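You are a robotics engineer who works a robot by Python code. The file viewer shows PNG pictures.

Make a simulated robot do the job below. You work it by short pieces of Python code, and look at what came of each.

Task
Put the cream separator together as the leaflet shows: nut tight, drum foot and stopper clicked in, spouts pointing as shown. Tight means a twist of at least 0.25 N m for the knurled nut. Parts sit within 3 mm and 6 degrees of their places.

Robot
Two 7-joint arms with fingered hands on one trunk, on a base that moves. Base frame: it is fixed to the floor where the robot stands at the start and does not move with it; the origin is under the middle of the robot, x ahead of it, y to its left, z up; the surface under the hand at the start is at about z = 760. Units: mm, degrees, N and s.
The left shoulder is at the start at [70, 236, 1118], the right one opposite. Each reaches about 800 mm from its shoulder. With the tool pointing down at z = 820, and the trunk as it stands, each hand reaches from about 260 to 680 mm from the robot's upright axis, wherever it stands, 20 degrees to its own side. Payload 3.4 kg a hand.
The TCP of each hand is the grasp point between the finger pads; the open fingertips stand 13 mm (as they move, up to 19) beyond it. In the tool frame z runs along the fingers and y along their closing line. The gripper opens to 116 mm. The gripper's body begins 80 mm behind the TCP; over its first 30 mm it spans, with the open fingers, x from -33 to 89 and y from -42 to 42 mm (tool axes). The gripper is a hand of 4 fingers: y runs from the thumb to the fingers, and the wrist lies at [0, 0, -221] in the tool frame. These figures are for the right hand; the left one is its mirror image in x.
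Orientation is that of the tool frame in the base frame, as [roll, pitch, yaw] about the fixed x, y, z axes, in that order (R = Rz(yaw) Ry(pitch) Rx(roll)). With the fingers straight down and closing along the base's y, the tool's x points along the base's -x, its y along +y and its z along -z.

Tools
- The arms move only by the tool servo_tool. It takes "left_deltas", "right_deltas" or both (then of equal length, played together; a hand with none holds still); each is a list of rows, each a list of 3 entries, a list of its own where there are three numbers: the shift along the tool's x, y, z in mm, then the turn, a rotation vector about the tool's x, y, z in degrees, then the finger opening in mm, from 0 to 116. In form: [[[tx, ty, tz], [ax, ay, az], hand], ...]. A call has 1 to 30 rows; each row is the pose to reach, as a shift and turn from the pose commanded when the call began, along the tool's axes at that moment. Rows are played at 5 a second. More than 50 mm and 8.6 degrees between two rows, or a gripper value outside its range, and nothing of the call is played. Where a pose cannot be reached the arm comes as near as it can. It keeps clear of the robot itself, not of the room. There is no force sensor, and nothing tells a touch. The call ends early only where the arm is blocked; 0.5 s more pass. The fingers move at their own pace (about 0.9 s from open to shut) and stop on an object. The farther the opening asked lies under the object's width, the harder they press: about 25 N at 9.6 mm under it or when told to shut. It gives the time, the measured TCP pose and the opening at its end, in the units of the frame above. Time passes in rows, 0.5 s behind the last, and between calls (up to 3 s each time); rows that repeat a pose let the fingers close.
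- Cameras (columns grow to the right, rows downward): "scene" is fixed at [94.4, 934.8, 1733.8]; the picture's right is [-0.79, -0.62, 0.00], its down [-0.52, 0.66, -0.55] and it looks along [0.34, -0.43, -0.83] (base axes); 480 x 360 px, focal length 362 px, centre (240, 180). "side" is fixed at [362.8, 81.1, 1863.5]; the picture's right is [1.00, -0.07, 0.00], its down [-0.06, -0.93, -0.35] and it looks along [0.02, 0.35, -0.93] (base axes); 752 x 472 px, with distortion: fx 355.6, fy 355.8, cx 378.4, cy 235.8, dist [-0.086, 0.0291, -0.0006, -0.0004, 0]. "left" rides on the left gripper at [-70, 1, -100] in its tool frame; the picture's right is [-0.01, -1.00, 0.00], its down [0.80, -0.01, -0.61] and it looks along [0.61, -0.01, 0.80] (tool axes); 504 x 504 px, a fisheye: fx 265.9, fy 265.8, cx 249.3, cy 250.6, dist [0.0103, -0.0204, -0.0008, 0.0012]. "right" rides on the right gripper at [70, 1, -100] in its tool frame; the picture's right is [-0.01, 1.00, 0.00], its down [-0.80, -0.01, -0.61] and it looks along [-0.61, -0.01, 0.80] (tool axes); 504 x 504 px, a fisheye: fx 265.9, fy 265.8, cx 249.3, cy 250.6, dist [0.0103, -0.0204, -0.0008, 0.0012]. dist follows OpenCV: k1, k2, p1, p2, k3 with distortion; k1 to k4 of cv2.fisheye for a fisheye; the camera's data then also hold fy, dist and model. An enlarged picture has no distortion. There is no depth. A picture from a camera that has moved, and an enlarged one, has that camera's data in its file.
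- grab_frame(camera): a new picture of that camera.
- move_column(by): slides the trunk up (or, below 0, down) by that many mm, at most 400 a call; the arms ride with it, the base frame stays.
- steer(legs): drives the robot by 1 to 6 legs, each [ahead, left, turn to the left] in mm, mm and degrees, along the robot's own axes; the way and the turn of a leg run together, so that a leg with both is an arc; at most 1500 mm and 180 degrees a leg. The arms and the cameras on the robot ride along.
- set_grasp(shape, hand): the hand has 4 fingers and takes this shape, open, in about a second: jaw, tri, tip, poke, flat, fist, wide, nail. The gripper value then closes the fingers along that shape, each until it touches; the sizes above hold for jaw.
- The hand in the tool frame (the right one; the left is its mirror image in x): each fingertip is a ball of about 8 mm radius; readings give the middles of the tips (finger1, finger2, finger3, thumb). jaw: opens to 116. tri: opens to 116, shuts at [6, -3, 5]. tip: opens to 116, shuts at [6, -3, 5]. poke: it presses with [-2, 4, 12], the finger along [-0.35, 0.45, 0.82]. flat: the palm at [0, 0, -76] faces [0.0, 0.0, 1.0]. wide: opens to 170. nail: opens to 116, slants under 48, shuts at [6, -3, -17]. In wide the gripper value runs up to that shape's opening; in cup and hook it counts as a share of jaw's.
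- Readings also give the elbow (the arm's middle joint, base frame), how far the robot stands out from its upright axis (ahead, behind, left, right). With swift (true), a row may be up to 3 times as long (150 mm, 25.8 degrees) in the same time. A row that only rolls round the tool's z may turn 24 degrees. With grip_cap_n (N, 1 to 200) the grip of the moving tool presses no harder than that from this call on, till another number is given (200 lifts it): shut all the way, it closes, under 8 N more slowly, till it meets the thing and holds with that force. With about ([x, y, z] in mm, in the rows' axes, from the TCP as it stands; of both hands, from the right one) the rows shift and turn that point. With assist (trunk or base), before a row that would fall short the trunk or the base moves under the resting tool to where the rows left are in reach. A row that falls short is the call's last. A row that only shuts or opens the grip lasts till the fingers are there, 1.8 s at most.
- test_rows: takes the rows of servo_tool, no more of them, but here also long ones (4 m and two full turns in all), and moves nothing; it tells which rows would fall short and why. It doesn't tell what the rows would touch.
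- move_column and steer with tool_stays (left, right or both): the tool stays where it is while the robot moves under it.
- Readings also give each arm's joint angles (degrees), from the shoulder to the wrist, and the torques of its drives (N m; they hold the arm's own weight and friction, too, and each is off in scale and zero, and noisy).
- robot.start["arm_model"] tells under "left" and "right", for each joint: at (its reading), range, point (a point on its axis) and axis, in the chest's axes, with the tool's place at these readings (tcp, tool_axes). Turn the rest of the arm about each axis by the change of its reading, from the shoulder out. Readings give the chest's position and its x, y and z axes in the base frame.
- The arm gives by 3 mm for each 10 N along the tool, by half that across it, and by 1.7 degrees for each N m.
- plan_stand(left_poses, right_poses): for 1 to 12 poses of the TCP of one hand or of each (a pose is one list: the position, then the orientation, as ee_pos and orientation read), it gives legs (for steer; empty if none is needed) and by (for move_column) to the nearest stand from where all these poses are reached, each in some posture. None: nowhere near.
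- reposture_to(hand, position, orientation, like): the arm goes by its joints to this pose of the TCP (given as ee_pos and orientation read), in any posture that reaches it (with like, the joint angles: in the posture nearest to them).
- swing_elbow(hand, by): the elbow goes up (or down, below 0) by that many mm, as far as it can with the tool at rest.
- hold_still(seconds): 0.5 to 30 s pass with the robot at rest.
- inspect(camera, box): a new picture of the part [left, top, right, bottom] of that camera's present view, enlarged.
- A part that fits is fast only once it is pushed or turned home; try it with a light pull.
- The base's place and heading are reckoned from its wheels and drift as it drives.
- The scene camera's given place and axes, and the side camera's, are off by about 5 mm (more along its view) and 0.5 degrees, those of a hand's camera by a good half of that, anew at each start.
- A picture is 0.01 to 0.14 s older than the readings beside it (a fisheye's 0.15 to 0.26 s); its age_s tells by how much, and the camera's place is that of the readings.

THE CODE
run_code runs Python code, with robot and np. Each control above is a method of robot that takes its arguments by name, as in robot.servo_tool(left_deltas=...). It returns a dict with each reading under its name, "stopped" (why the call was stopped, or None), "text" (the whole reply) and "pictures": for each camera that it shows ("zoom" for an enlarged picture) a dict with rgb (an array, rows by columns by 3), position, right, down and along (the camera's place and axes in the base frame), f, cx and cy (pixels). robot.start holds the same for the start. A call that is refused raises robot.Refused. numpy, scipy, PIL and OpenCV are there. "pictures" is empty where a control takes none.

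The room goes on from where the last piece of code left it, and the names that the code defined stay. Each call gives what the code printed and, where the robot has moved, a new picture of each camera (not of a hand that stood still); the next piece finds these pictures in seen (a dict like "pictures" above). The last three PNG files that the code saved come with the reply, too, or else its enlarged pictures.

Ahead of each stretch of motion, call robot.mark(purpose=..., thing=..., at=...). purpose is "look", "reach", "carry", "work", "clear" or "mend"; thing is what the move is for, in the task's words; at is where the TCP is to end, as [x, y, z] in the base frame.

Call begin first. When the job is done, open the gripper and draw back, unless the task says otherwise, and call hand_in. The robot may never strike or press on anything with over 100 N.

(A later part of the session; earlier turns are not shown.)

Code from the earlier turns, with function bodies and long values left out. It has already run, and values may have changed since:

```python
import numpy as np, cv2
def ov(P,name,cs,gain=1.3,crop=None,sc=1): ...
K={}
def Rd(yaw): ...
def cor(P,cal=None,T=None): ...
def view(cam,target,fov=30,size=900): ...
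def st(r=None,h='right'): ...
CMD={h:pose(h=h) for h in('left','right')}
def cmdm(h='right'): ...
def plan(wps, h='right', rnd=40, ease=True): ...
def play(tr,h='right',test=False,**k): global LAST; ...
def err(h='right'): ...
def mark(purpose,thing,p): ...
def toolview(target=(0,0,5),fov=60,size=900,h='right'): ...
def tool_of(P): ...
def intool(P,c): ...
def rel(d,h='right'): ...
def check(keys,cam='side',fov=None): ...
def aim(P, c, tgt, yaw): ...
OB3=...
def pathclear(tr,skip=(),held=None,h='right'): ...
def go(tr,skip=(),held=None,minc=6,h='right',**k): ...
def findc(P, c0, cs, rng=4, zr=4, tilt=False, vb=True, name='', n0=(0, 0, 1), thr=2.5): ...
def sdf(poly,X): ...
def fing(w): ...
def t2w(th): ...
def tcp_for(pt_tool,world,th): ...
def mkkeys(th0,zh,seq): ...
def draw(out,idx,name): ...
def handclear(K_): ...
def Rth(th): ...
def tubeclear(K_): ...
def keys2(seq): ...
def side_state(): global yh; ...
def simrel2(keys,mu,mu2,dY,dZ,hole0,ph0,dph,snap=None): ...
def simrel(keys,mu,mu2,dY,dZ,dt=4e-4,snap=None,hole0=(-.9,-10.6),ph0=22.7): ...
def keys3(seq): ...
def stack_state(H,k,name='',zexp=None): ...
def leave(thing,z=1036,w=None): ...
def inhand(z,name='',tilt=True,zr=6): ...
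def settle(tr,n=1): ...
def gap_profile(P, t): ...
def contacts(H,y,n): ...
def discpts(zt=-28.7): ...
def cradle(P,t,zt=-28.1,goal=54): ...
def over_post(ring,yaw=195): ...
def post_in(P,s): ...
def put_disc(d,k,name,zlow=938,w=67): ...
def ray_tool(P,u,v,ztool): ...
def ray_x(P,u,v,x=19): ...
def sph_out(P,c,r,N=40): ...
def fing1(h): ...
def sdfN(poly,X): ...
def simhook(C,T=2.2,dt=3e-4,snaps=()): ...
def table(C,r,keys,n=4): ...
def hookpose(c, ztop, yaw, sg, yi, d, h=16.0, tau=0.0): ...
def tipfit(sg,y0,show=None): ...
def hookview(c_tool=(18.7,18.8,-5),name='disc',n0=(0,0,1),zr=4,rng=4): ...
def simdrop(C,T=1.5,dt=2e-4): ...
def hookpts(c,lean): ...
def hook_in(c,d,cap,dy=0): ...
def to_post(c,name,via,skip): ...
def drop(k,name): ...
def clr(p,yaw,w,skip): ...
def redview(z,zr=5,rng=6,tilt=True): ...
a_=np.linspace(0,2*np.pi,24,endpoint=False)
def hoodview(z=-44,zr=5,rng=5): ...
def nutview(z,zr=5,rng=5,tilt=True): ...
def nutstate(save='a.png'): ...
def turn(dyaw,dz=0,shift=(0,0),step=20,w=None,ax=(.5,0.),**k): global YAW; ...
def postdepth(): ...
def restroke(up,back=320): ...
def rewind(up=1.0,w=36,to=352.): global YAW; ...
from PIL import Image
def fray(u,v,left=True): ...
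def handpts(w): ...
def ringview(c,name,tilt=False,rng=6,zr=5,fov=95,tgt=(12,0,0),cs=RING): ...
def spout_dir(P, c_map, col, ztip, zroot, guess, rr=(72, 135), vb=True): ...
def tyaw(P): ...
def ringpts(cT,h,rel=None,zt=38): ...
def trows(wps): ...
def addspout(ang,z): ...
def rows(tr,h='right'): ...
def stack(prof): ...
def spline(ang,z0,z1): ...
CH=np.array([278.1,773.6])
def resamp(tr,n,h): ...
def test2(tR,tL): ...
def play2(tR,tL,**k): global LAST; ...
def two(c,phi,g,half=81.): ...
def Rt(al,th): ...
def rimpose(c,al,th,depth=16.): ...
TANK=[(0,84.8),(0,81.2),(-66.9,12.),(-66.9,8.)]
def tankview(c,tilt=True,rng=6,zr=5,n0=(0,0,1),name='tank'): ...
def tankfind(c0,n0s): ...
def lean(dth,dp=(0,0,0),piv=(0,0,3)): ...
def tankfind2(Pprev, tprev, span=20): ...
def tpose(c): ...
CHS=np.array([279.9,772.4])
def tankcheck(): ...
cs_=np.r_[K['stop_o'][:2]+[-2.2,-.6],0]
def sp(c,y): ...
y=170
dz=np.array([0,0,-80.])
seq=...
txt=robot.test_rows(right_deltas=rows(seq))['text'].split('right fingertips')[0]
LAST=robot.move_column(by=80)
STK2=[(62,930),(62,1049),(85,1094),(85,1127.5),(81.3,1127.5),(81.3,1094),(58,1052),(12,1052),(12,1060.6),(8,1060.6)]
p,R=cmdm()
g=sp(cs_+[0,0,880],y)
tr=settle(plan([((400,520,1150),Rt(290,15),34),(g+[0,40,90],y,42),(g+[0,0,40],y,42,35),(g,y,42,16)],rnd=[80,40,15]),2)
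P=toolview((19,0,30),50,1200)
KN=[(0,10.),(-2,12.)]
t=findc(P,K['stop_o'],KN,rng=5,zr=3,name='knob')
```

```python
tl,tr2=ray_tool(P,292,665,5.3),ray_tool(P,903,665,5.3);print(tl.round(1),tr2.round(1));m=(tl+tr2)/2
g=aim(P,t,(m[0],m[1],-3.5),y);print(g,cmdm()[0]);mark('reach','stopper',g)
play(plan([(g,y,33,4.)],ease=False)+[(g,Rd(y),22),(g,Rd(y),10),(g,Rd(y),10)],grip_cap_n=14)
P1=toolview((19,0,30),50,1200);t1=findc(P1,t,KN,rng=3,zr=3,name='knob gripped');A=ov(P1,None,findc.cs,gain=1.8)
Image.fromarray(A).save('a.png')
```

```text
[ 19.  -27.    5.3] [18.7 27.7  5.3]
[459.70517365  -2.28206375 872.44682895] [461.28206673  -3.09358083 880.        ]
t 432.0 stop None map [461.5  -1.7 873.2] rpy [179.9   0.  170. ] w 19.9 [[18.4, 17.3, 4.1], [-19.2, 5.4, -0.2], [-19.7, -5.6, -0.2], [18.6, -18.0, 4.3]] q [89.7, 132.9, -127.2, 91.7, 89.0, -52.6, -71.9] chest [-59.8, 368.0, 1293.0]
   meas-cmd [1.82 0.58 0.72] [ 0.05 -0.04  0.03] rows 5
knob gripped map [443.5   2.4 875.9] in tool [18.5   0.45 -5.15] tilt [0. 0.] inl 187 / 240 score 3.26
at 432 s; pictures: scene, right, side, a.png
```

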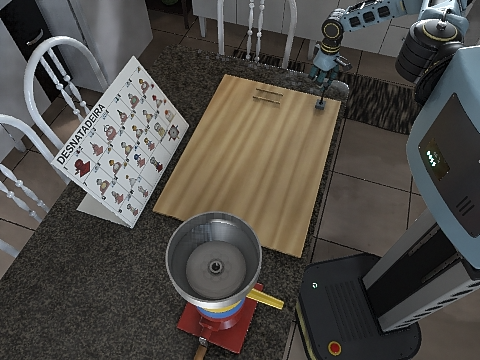

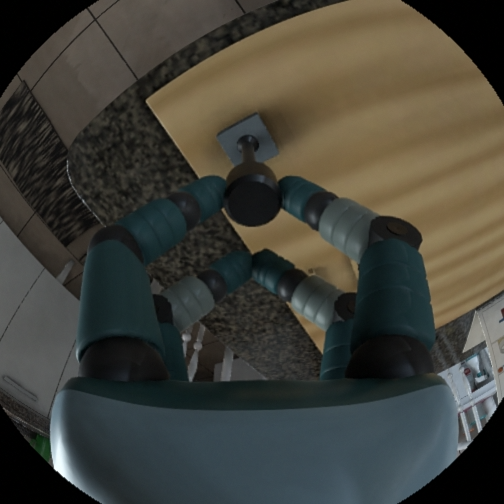

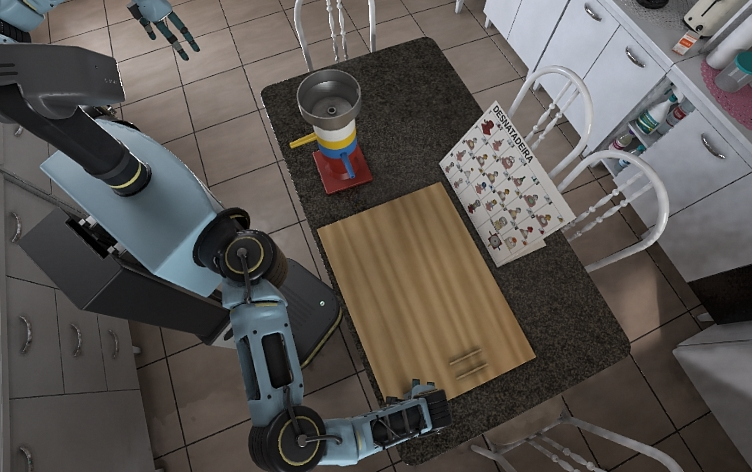

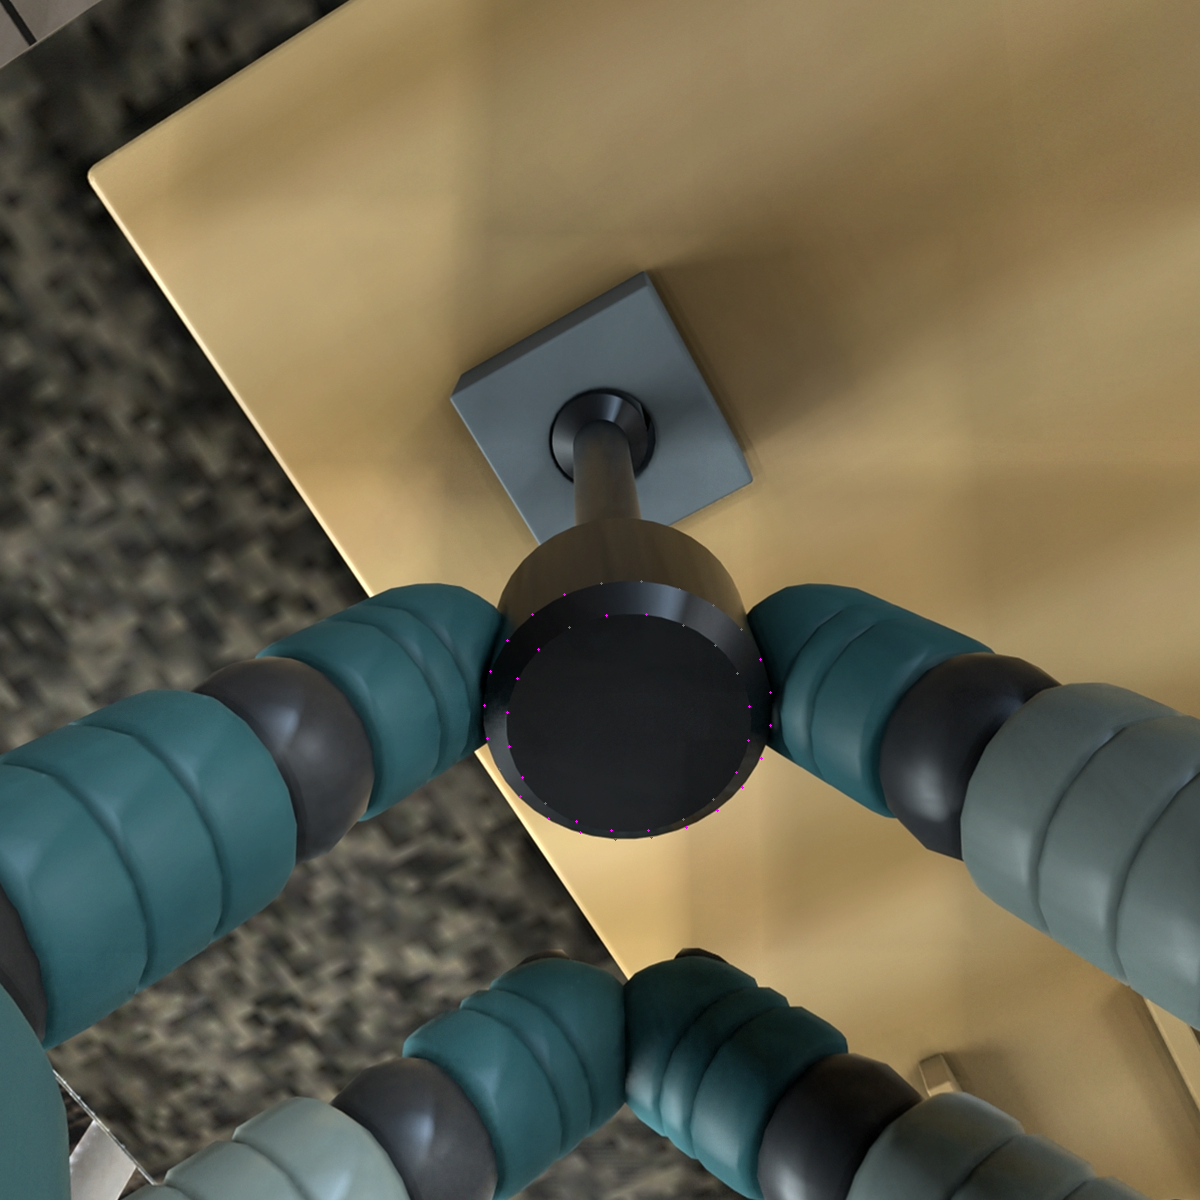

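```python
p,R=cmdm();mark('carry','stopper',p+[0,0,45])
play(settle(plan([(p+[0,0,20],None,None,7),(p+[0,0,45],None,None,13)],rnd=0),2))
P2=toolview((19,0,50),36,1000);t2=findc(P2,t1[:3]+[0,0,45],KN,rng=3,zr=3,name='knob lifted');A=ov(P2,None,findc.cs,gain=1.8)
Ps=view('scene',K['stop_o'][:3]+[0,0,-15],8,1000)
Image.fromarray(np.hstack([A,np.clip(Ps['rgb']*1.6,0,255).astype(np.uint8)])).save('a.png')
```

```text
t 434.0 stop None map [460.8  -2.3 917.1] rpy [179.9   0.  170. ] w 19.4 [[18.4, 17.3, 4.1], [-18.5, 5.1, 0.1], [-19.7, -5.6, -0.2], [18.6, -18.0, 4.3]] q [85.3, 137.3, -118.0, 97.3, 89.6, -58.6, -71.7] chest [-59.8, 367.9, 1293.4]
   meas-cmd [ 1.1   0.02 -0.38] [ 0.05 -0.04  0.03] rows 8
knob lifted map [442.7   1.7 920. ] in tool [18.55  0.43 -5.12] tilt [0. 0.] inl 191 / 240 score 2.94
at 434 s; pictures: scene, right, side, a.png
```

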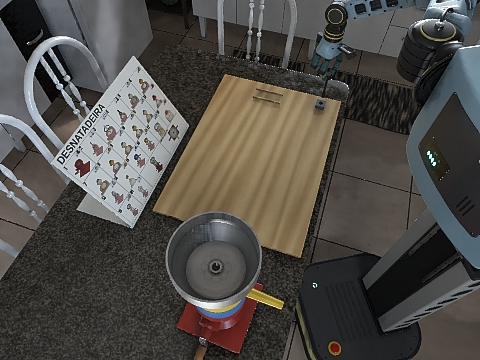

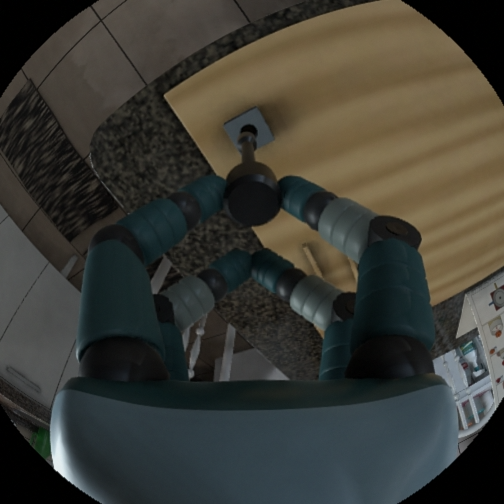

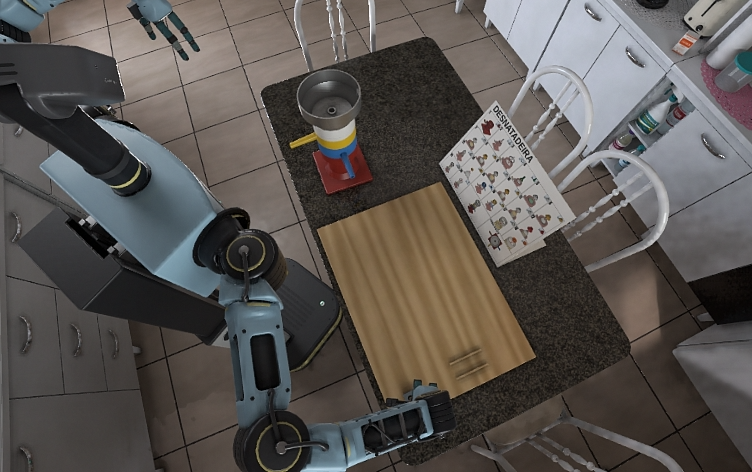

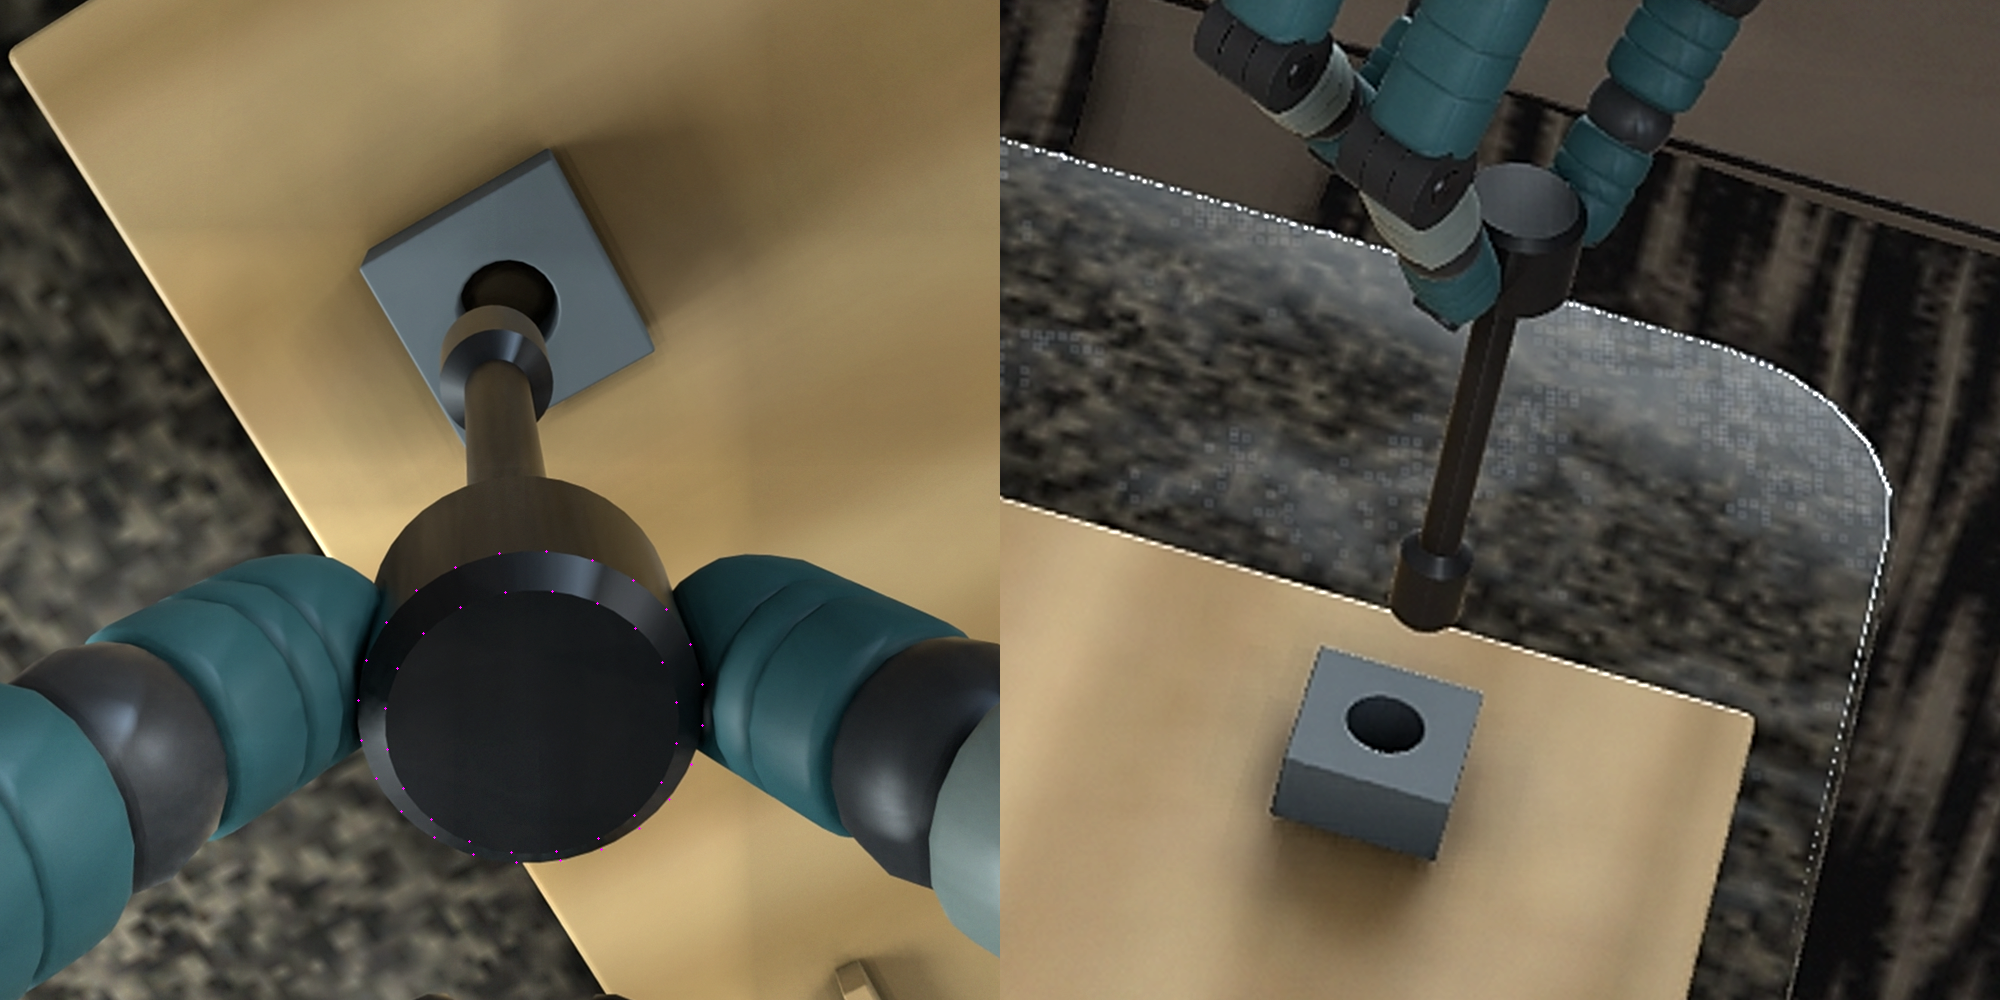

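```python
kz=t2[:3];Qs=cor(Ps)
def along(u,v,c):
    d=np.array(Qs['along'])+(u-Qs['cx'])/Qs['f']*np.array(Qs['right'])+(v-Qs['cy'])/Qs['f']*np.array(Qs['down']);o=np.array(Qs['position']);s=((c[:2]-o[:2])@d[:2])/(d[:2]@d[:2]);return o+s*d
kc=np.array([444.1,.9,0]);zs=[along(u,v,kc) for u,v in((530,200),(436,557),(425,606))];print([np.round(z,1) for z in zs],[round(zs[0][2]-z[2],1) for z in zs])
SH=zs[0][2]-zs[1][2];kT=intool(P2,t2);sT=ray_tool(P2,497,383,kT[2]+SH);print('knob',kT.round(2),'shoulder',sT.round(2),'r',np.linalg.norm(ray_tool(P2,553,383,kT[2]+SH)-ray_tool(P2,441,383,kT[2]+SH))/2)
bT=kT+(sT-kT)*106/SH;print('bottom',bT.round(2))
held=np.vstack([np.c_[c[0]+r*np.cos(a_),c[1]+r*np.sin(a_),np.full(24,c[2])] for c,r in((kT,12),(sT,7.5),(bT,7.5),((kT+sT)/2,4))]);OB3.pop('stop',None)
def bp(c): return np.array(c,float)-Rd(y)@bT
NZ=np.array([278.4,773.3]);p,R=cmdm()
tr=settle(plan([(bp((440,120,960)),None,None,40),(bp((400,520,1145)),None,None,44),(bp(np.r_[NZ+[25,-55],1150]),None,None,44),(bp(np.r_[NZ,1135]),None,None,25),(bp(np.r_[NZ,1070]),None,None,18)],rnd=[60,80,20,20]),2)
print(len(tr),pathclear(tr,held=held));play(tr,test=True)
Image.fromarray(np.zeros((8,8,3),np.uint8)).save('a.png')
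```

```text
[array([4.436e+02, 7.000e-01, 9.195e+02]), array([4.430e+02, 5.000e-01, 8.299e+02]), array([4.426e+02, 4.000e-01, 8.170e+02])] [np.float64(0.0), np.float64(89.6), np.float64(102.4)]
knob [18.55  0.43 -5.12] shoulder [19.22 -1.95 84.5 ] r 6.893259609167489
bottom [ 19.35  -2.38 100.88]
29 {'stand': (9.4, 26)}
29 rows: every row is in reach
right fingertips at the last pose, as now bent (base frame): [[276.0, 800.0, 1167.0], [311.0, 782.0, 1171.0], [310.0, 771.0, 1171.0], [270.0, 766.0, 1167.0]]
at 434 s; pictures: scene, side, a.png
```

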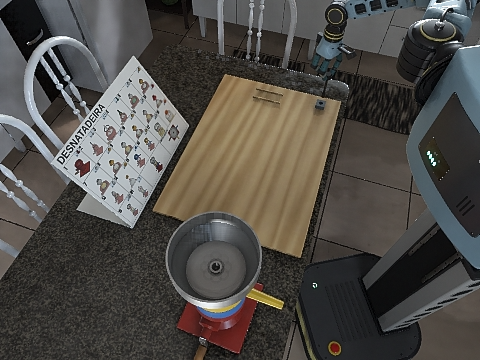

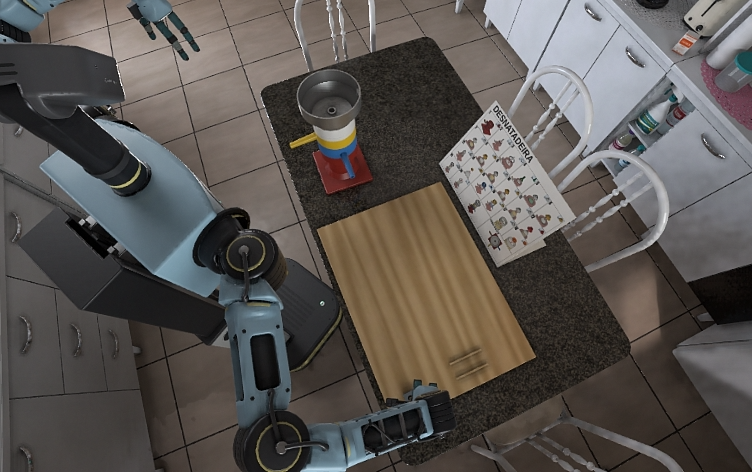

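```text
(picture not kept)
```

```python
mark('carry','stopper',bp(np.r_[NZ,1044]));go(tr,held=held,minc=6)
def stopview(save='a.png'):
    P=toolview((19,0,50),36,1000);pt,R1=tool_of(P);k=findc(P,pt+R1@kT,KN,rng=3,zr=4,name='knob');cs=list(findc.cs)
    k_=intool(P,k);s0=pt+R1@(sT+[0,0,k_[2]-kT[2]]);s=findc(P,s0,[(0,6.95),(3,4.)],rng=4,zr=0,name='shoulder');cs+=findc.cs
    W=toolview((19,0,60),100,1300);tk=findc(W,np.r_[NZ,1127.3],TANK,rng=5,zr=5,name='tank')
    nz=findc(P,tk[:3]-[0,0,66.9],[(0,12.),(0,8.)],rng=2,zr=0,name='nozzle');cs+=findc.cs
    Ps=view('scene',np.r_[CHS,1100],10,1000)
    Image.fromarray(np.hstack([ov(P,None,cs,gain=1.8),np.clip(Ps['rgb']*1.6,0,255).astype(np.uint8)])).save(save)
    kk,tt=intool(P,k),intool(W,tk);print('knob top above tank rim %.1f'%(tt[2]-kk[2]))
    return P,k,s,nz,tk,Ps
P3,k3,s3,nz3,tk3,Ps3=stopview()
```

```text
clearance {'stand': (9.4, 26)}
t 440.5 stop None map [ 298.7  772.3 1171.1] rpy [-180.    -0.3  170.1] w 19.1 [[18.7, 15.4, 4.4], [-19.6, 6.3, 0.2], [-19.7, -5.6, -0.2], [18.6, -18.0, 4.3]] q [102.3, 4.8, -90.7, 58.0, 100.4, -96.6, 22.7] chest [-59.9, 371.5, 1294.3]
   meas-cmd [0.82 0.02 0.26] [0.   0.28 0.13] rows 29
knob map [ 280.1  775.6 1174.6] in tool [17.91 -0.18 -5.32] tilt [0. 0.] inl 181 / 240 score 3.29
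shoulder map [ 280.4  776.1 1085.4] in tool [17.33  0.56 83.86] tilt [0. 0.] inl 157 / 240 score 2.86
tank map [ 278.4  772.2 1127.5] in tool [18.76 -3.72 41.78] tilt [0. 0.] inl 316 / 480 score 3.56
nozzle map [ 278.4  772.2 1061.1] in tool [ 18.5   -3.55 108.21] tilt [0. 0.] inl 160 / 240 score 3.16
knob top above tank rim 47.1
at 441 s; pictures: scene, right, side, a.png
```

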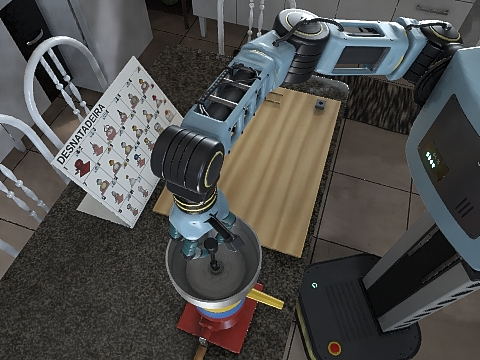

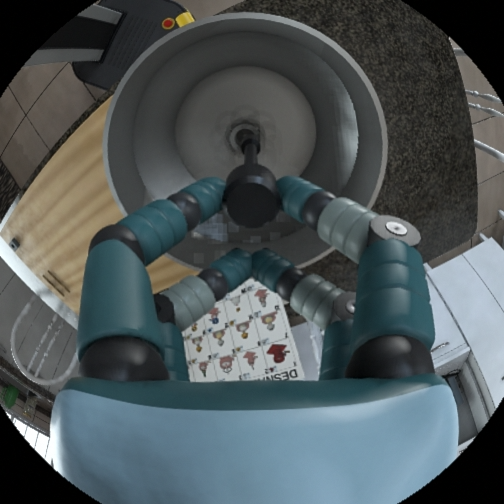

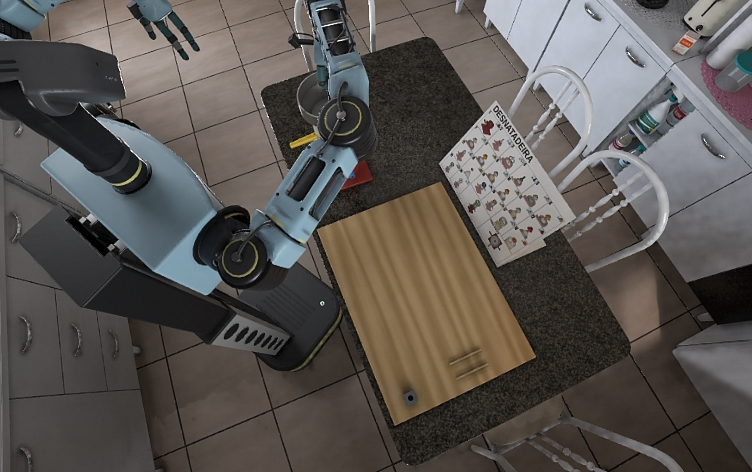

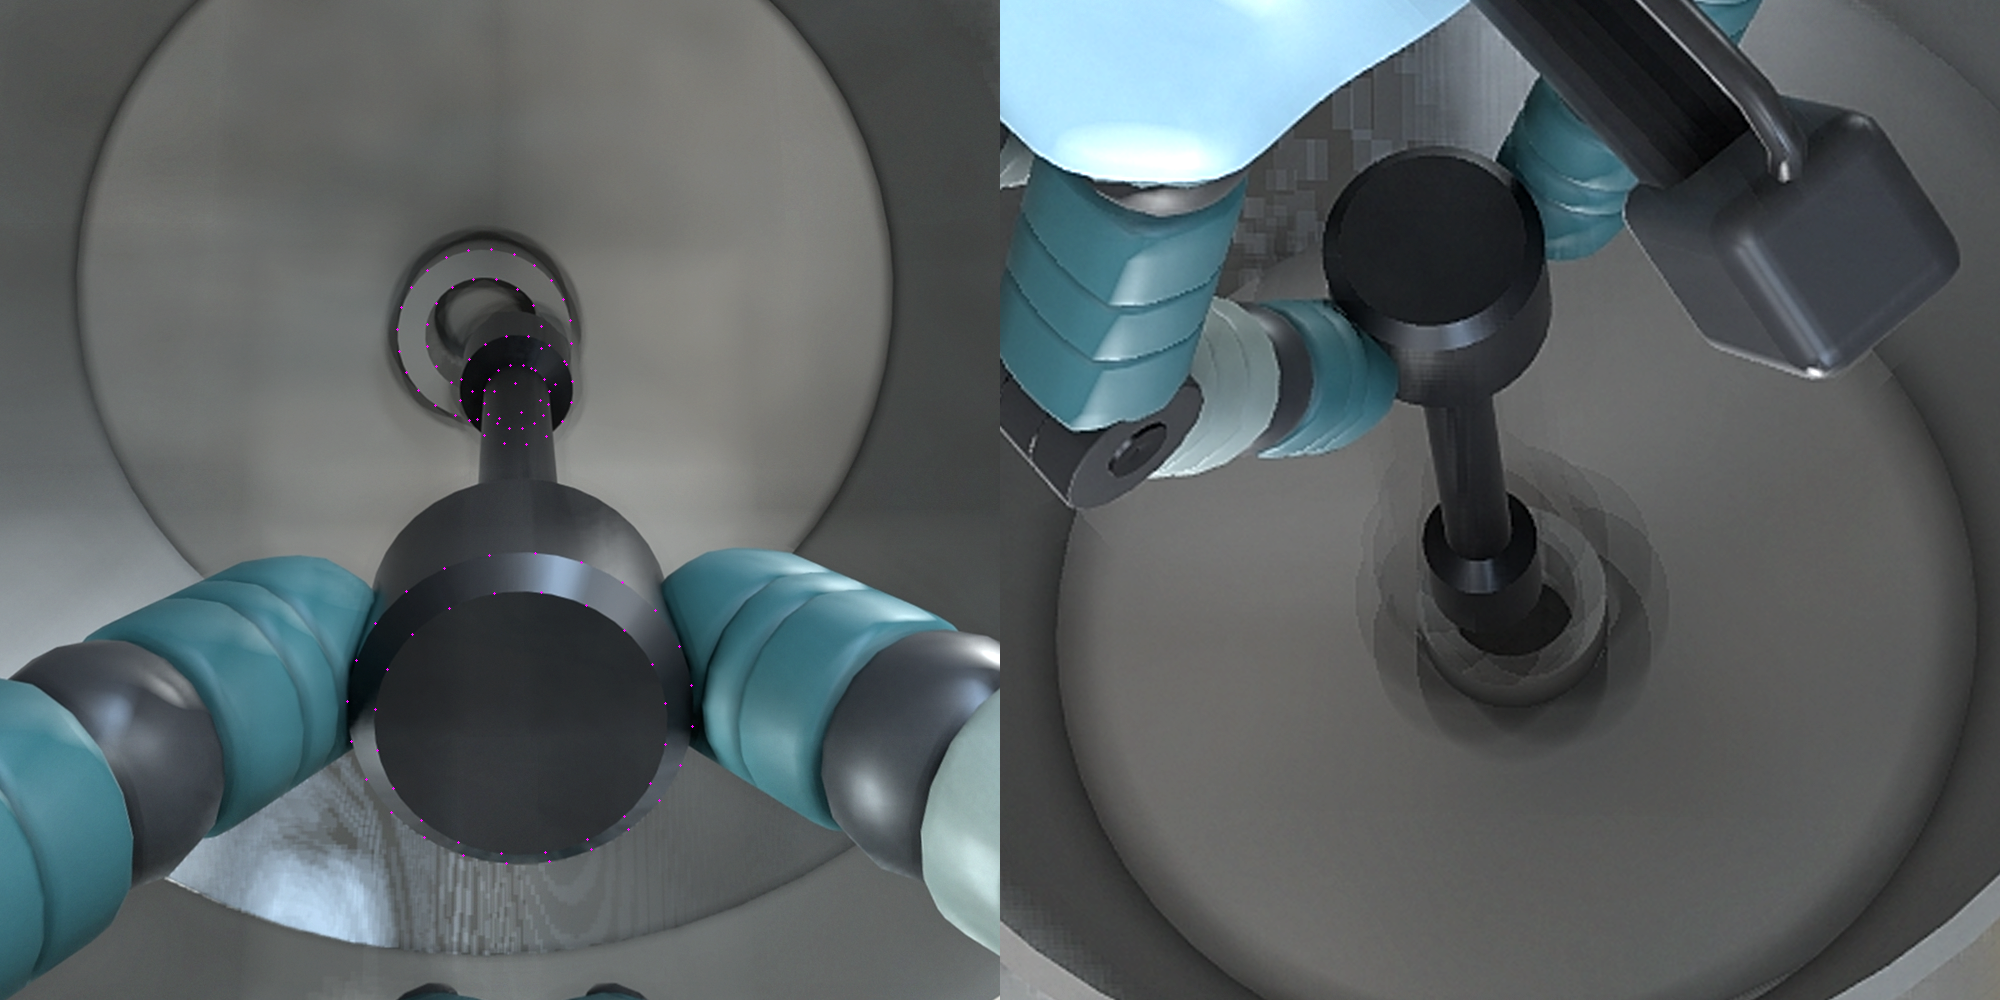

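```python
kT=intool(P3,k3);sT=intool(P3,s3);bT=kT+(sT-kT)*106/89.4;d=intool(P3,nz3)-bT;print(d)
g=rel((d[0],d[1],d[2]+10));mark('carry','stopper',g)
play(settle(plan([(rel((d[0],d[1],2.5)),None,None,2.6),(g,None,None,4.)],rnd=1,ease=False),2))
P4,k4,s4,nz4,tk4,Ps4=stopview();print(LAST['right_joint torques'])
```

```text
[ 1.27913519 -4.25173357  7.79204104]
t 442.2 stop None map [ 297.   768.  1153.1] rpy [-180.    -0.2  170.1] w 19.1 [[18.7, 15.4, 4.4], [-19.6, 6.3, 0.2], [-19.7, -5.6, -0.2], [18.6, -18.0, 4.3]] q [100.6, 6.7, -91.1, 61.8, 99.4, -94.8, 24.5] chest [-59.9, 371.5, 1294.3]
   meas-cmd [ 1.08 -0.32  0.05] [-0.01  0.18  0.13] rows 8
knob map [ 278.8  770.6 1157. ] in tool [18.24 -0.15 -5.21] tilt [0. 0.] inl 185 / 240 score 3.18
shoulder map [ 278.5  771.6 1068.6] in tool [18.4   0.94 83.25] tilt [0. 0.] inl 130 / 240 score 2.89
tank map [ 278.9  772.4 1126.1] in tool [18.41  1.75 25.74] tilt [0. 0.] inl 326 / 480 score 3.53
nozzle map [ 278.8  772.5 1059.6] in tool [18.21  1.92 92.22] tilt [0. 0.] inl 177 / 240 score 3.34
knob top above tank rim 30.9
[13.23, 0.78, 5.49, 0.01, 0.04, 0.02, -0.04]
at 442 s; pictures: scene, right, side, a.png
```

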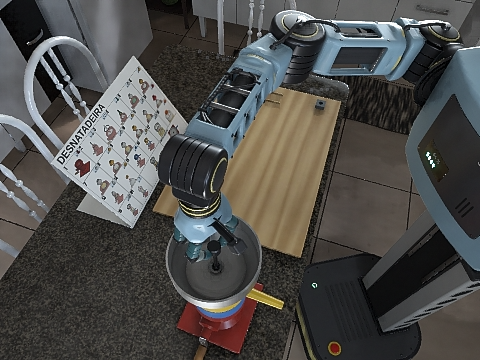

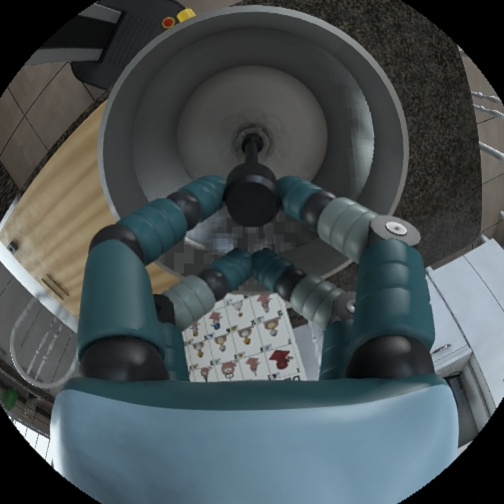

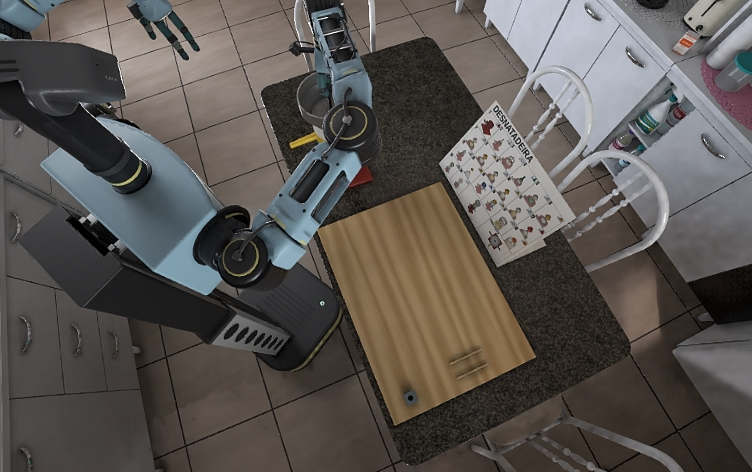

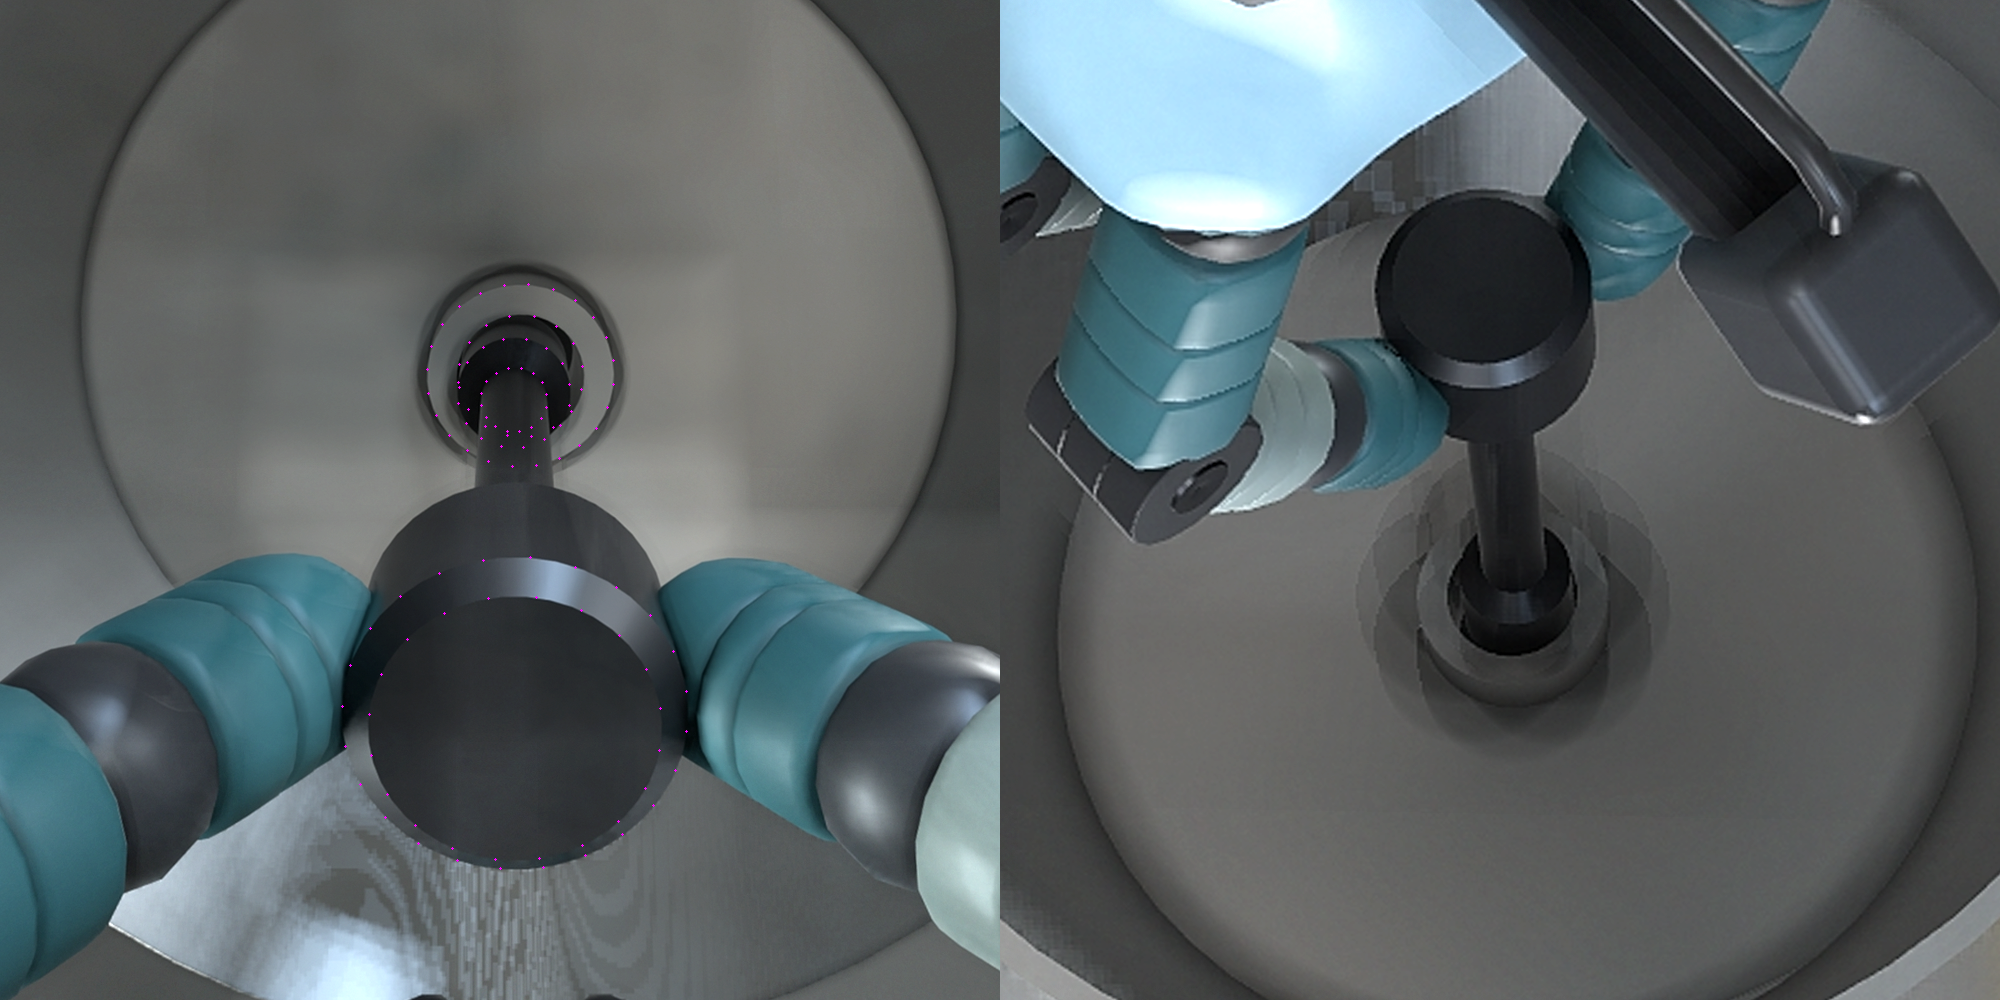

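```python
g=rel((0,1.5,8));mark('work','stopper',g)
tr=plan([(rel((0,1.5,1)),None,0,2.),(g,None,0,2.)],rnd=0,ease=False);tr=[(a,b,0.) for a,b,c in tr]
play(settle(tr,2),grip_cap_n=200)
P5,k5,s5,nz5,tk5,Ps5=stopview();print(LAST['right_joint torques'])
```

```text
t 443.7 stop None map [ 296.5  768.5 1147.8] rpy [-180.    -0.4  170.1] w 18.5 [[18.7, 15.4, 4.4], [-19.4, 4.9, -0.8], [-20.0, -4.0, -0.4], [19.0, -16.0, 3.8]] q [99.9, 6.4, -91.1, 61.3, 98.9, -94.3, 24.3] chest [-60.0, 371.2, 1294.4]
   meas-cmd [ 0.33 -1.29  2.75] [0.02 0.37 0.13] rows 7
knob map [ 278.9  772.3 1152.7] in tool [18.29  0.24 -5.83] tilt [0. 0.] inl 177 / 240 score 3.02
shoulder map [ 276.3  772.8 1074.7] in tool [20.44  0.22 72.17] tilt [0. 0.] inl 99 / 240 score 2.74
tank map [ 278.7  772.3 1127.8] in tool [18.32  0.22 19.08] tilt [0. 0.] inl 363 / 480 score 3.50
nozzle map [ 278.7  772.4 1061.6] in tool [17.97  0.31 85.3 ] tilt [0. 0.] inl 201 / 240 score 3.53
knob top above tank rim 24.9
[9.96, -0.32, 4.8, 0.06, 0.32, -0.35, -0.07]
at 444 s; pictures: scene, right, side, a.png
```

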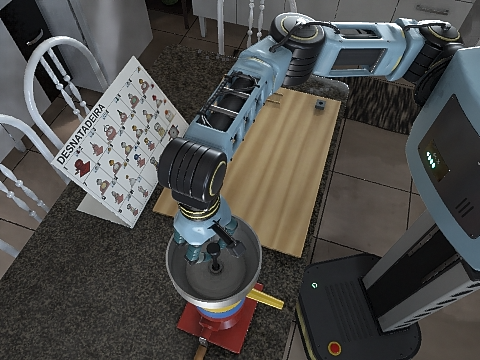

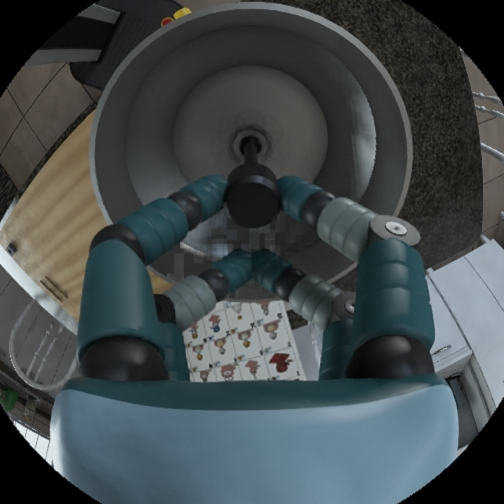

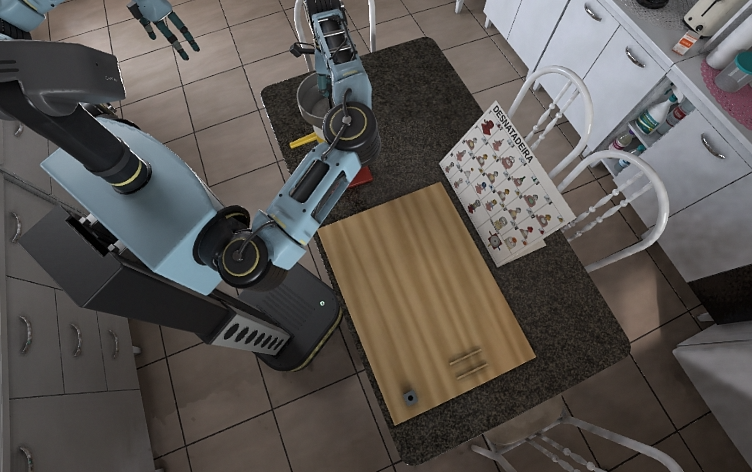

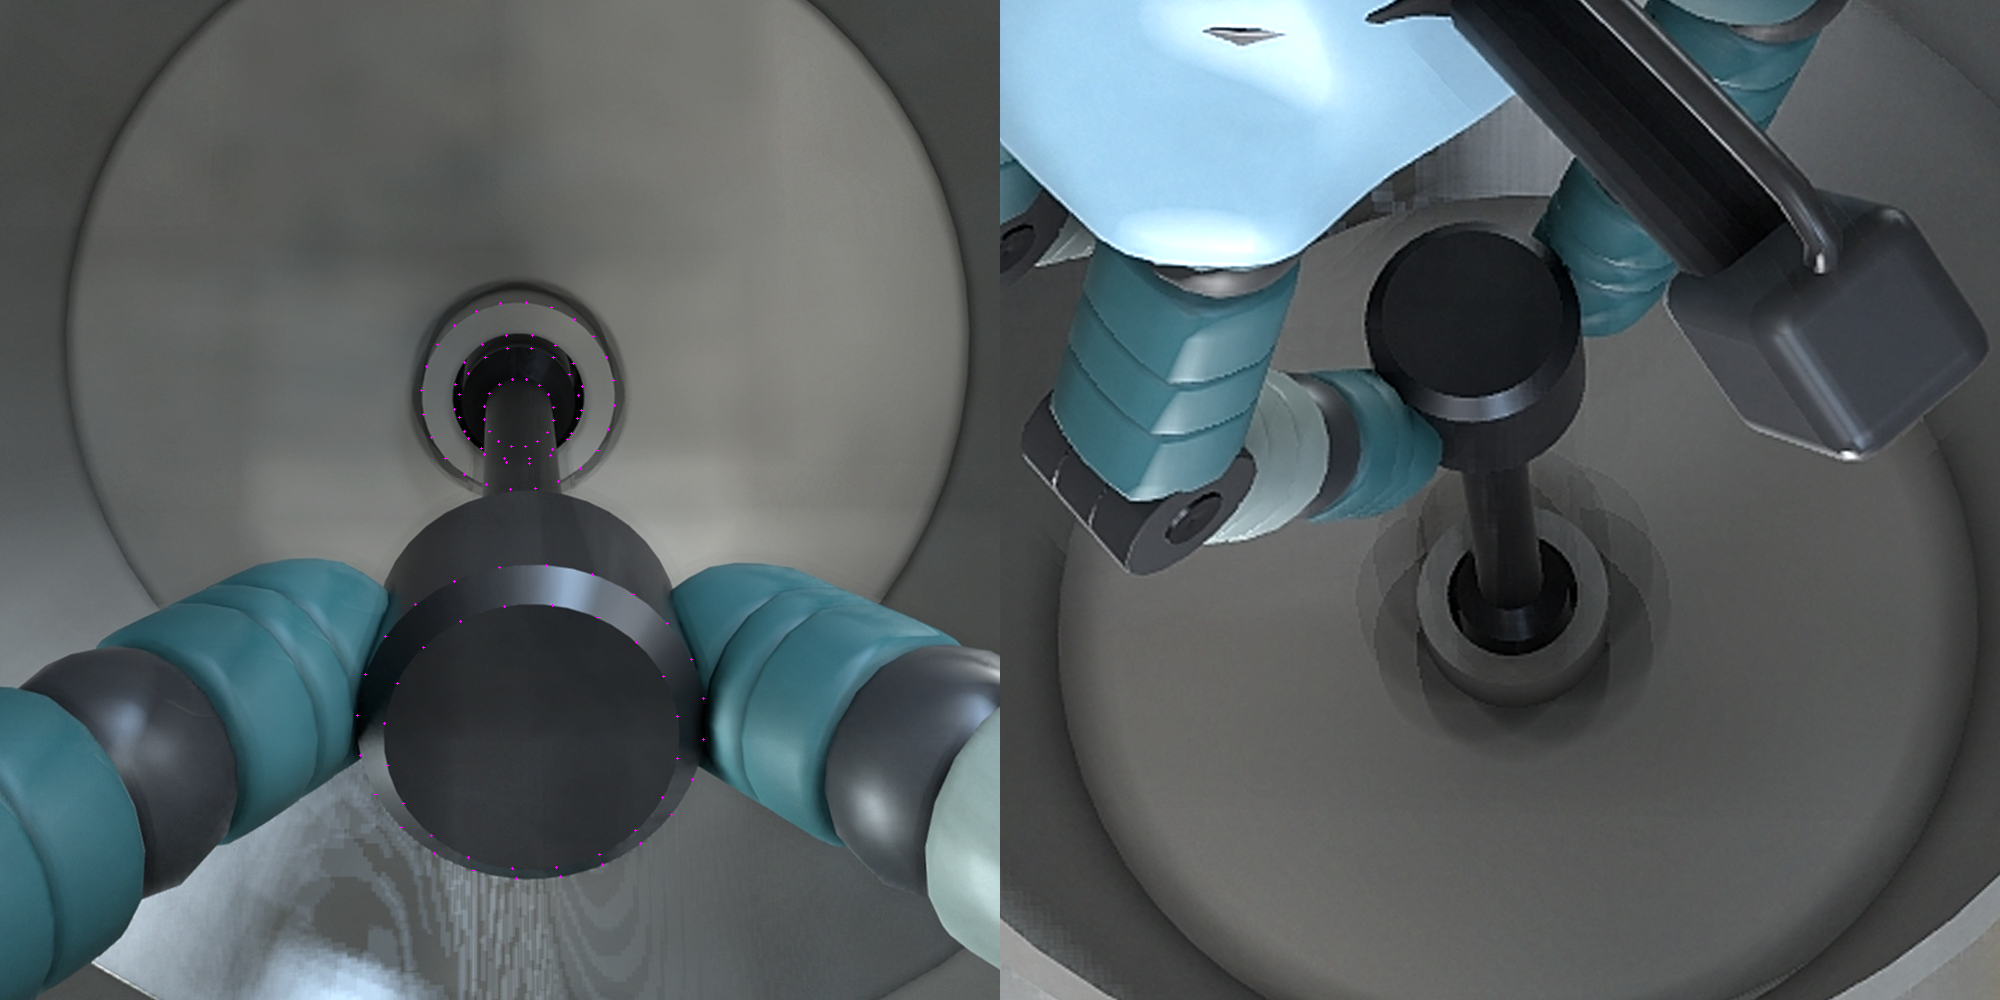

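```python
def knob_scene(Ps,z):
    k=findc(Ps,np.r_[280.1,772.2,z],KN,rng=3,zr=2,vb=False);Q=cor(Ps);o=np.array(Q['position']);d=k[:3]-o;s=((np.array([280.1,772.2])-o[:2])@d[:2])/(d[:2]@d[:2]);q=o+s*d
    print('scene: knob fit',k[:3].round(1),'on-axis height %.1f'%q[2]);return k
knob_scene(Ps4,1158);knob_scene(Ps5,1152)
g=rel((0,0,6));mark('work','stopper',g)
play(settle(plan([(g,None,0,2.)],ease=False),1))
P6,k6,s6,nz6,tk6,Ps6=stopview();print(LAST['right_joint torques']);knob_scene(Ps6,1150)
```

```text
scene: knob fit [ 281.6  768.  1151.9] on-axis height 1161.3
scene: knob fit [ 280.9  771.  1149.1] on-axis height 1152.5
t 444.6 stop None map [ 296.6  769.2 1146.4] rpy [179.7  -0.8 170. ] w 19.0 [[18.7, 15.4, 4.4], [-19.4, 4.9, -0.8], [-20.0, -4.0, -0.4], [19.8, -15.7, 3.0]] q [99.6, 6.5, -91.0, 61.2, 98.9, -94.1, 24.1] chest [-61.9, 369.8, 1294.2]
   meas-cmd [ 0.44 -0.59  7.35] [0.38 0.72 0.03] rows 4
knob map [ 278.4  772.1 1151.8] in tool [18.39  0.44 -6.48] tilt [0. 0.] inl 176 / 240 score 3.23
shoulder map [ 275.6  772.6 1074.5] in tool [20.42  0.15 70.86] tilt [0. 0.] inl 108 / 240 score 2.75
tank map [ 278.2  772.2 1126.8] in tool [18.36  0.41 18.55] tilt [0. 0.] inl 374 / 480 score 3.49
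nozzle map [ 278.2  772.3 1060.4] in tool [17.7   0.26 84.98] tilt [0. 0.] inl 205 / 240 score 3.58
knob top above tank rim 25.0
[5.29, -0.09, 1.13, 0.8, 0.04, -0.49, -0.21]
scene: knob fit [ 280.8  771.1 1149.5] on-axis height 1152.6
at 445 s; pictures: scene, side, a.png
```

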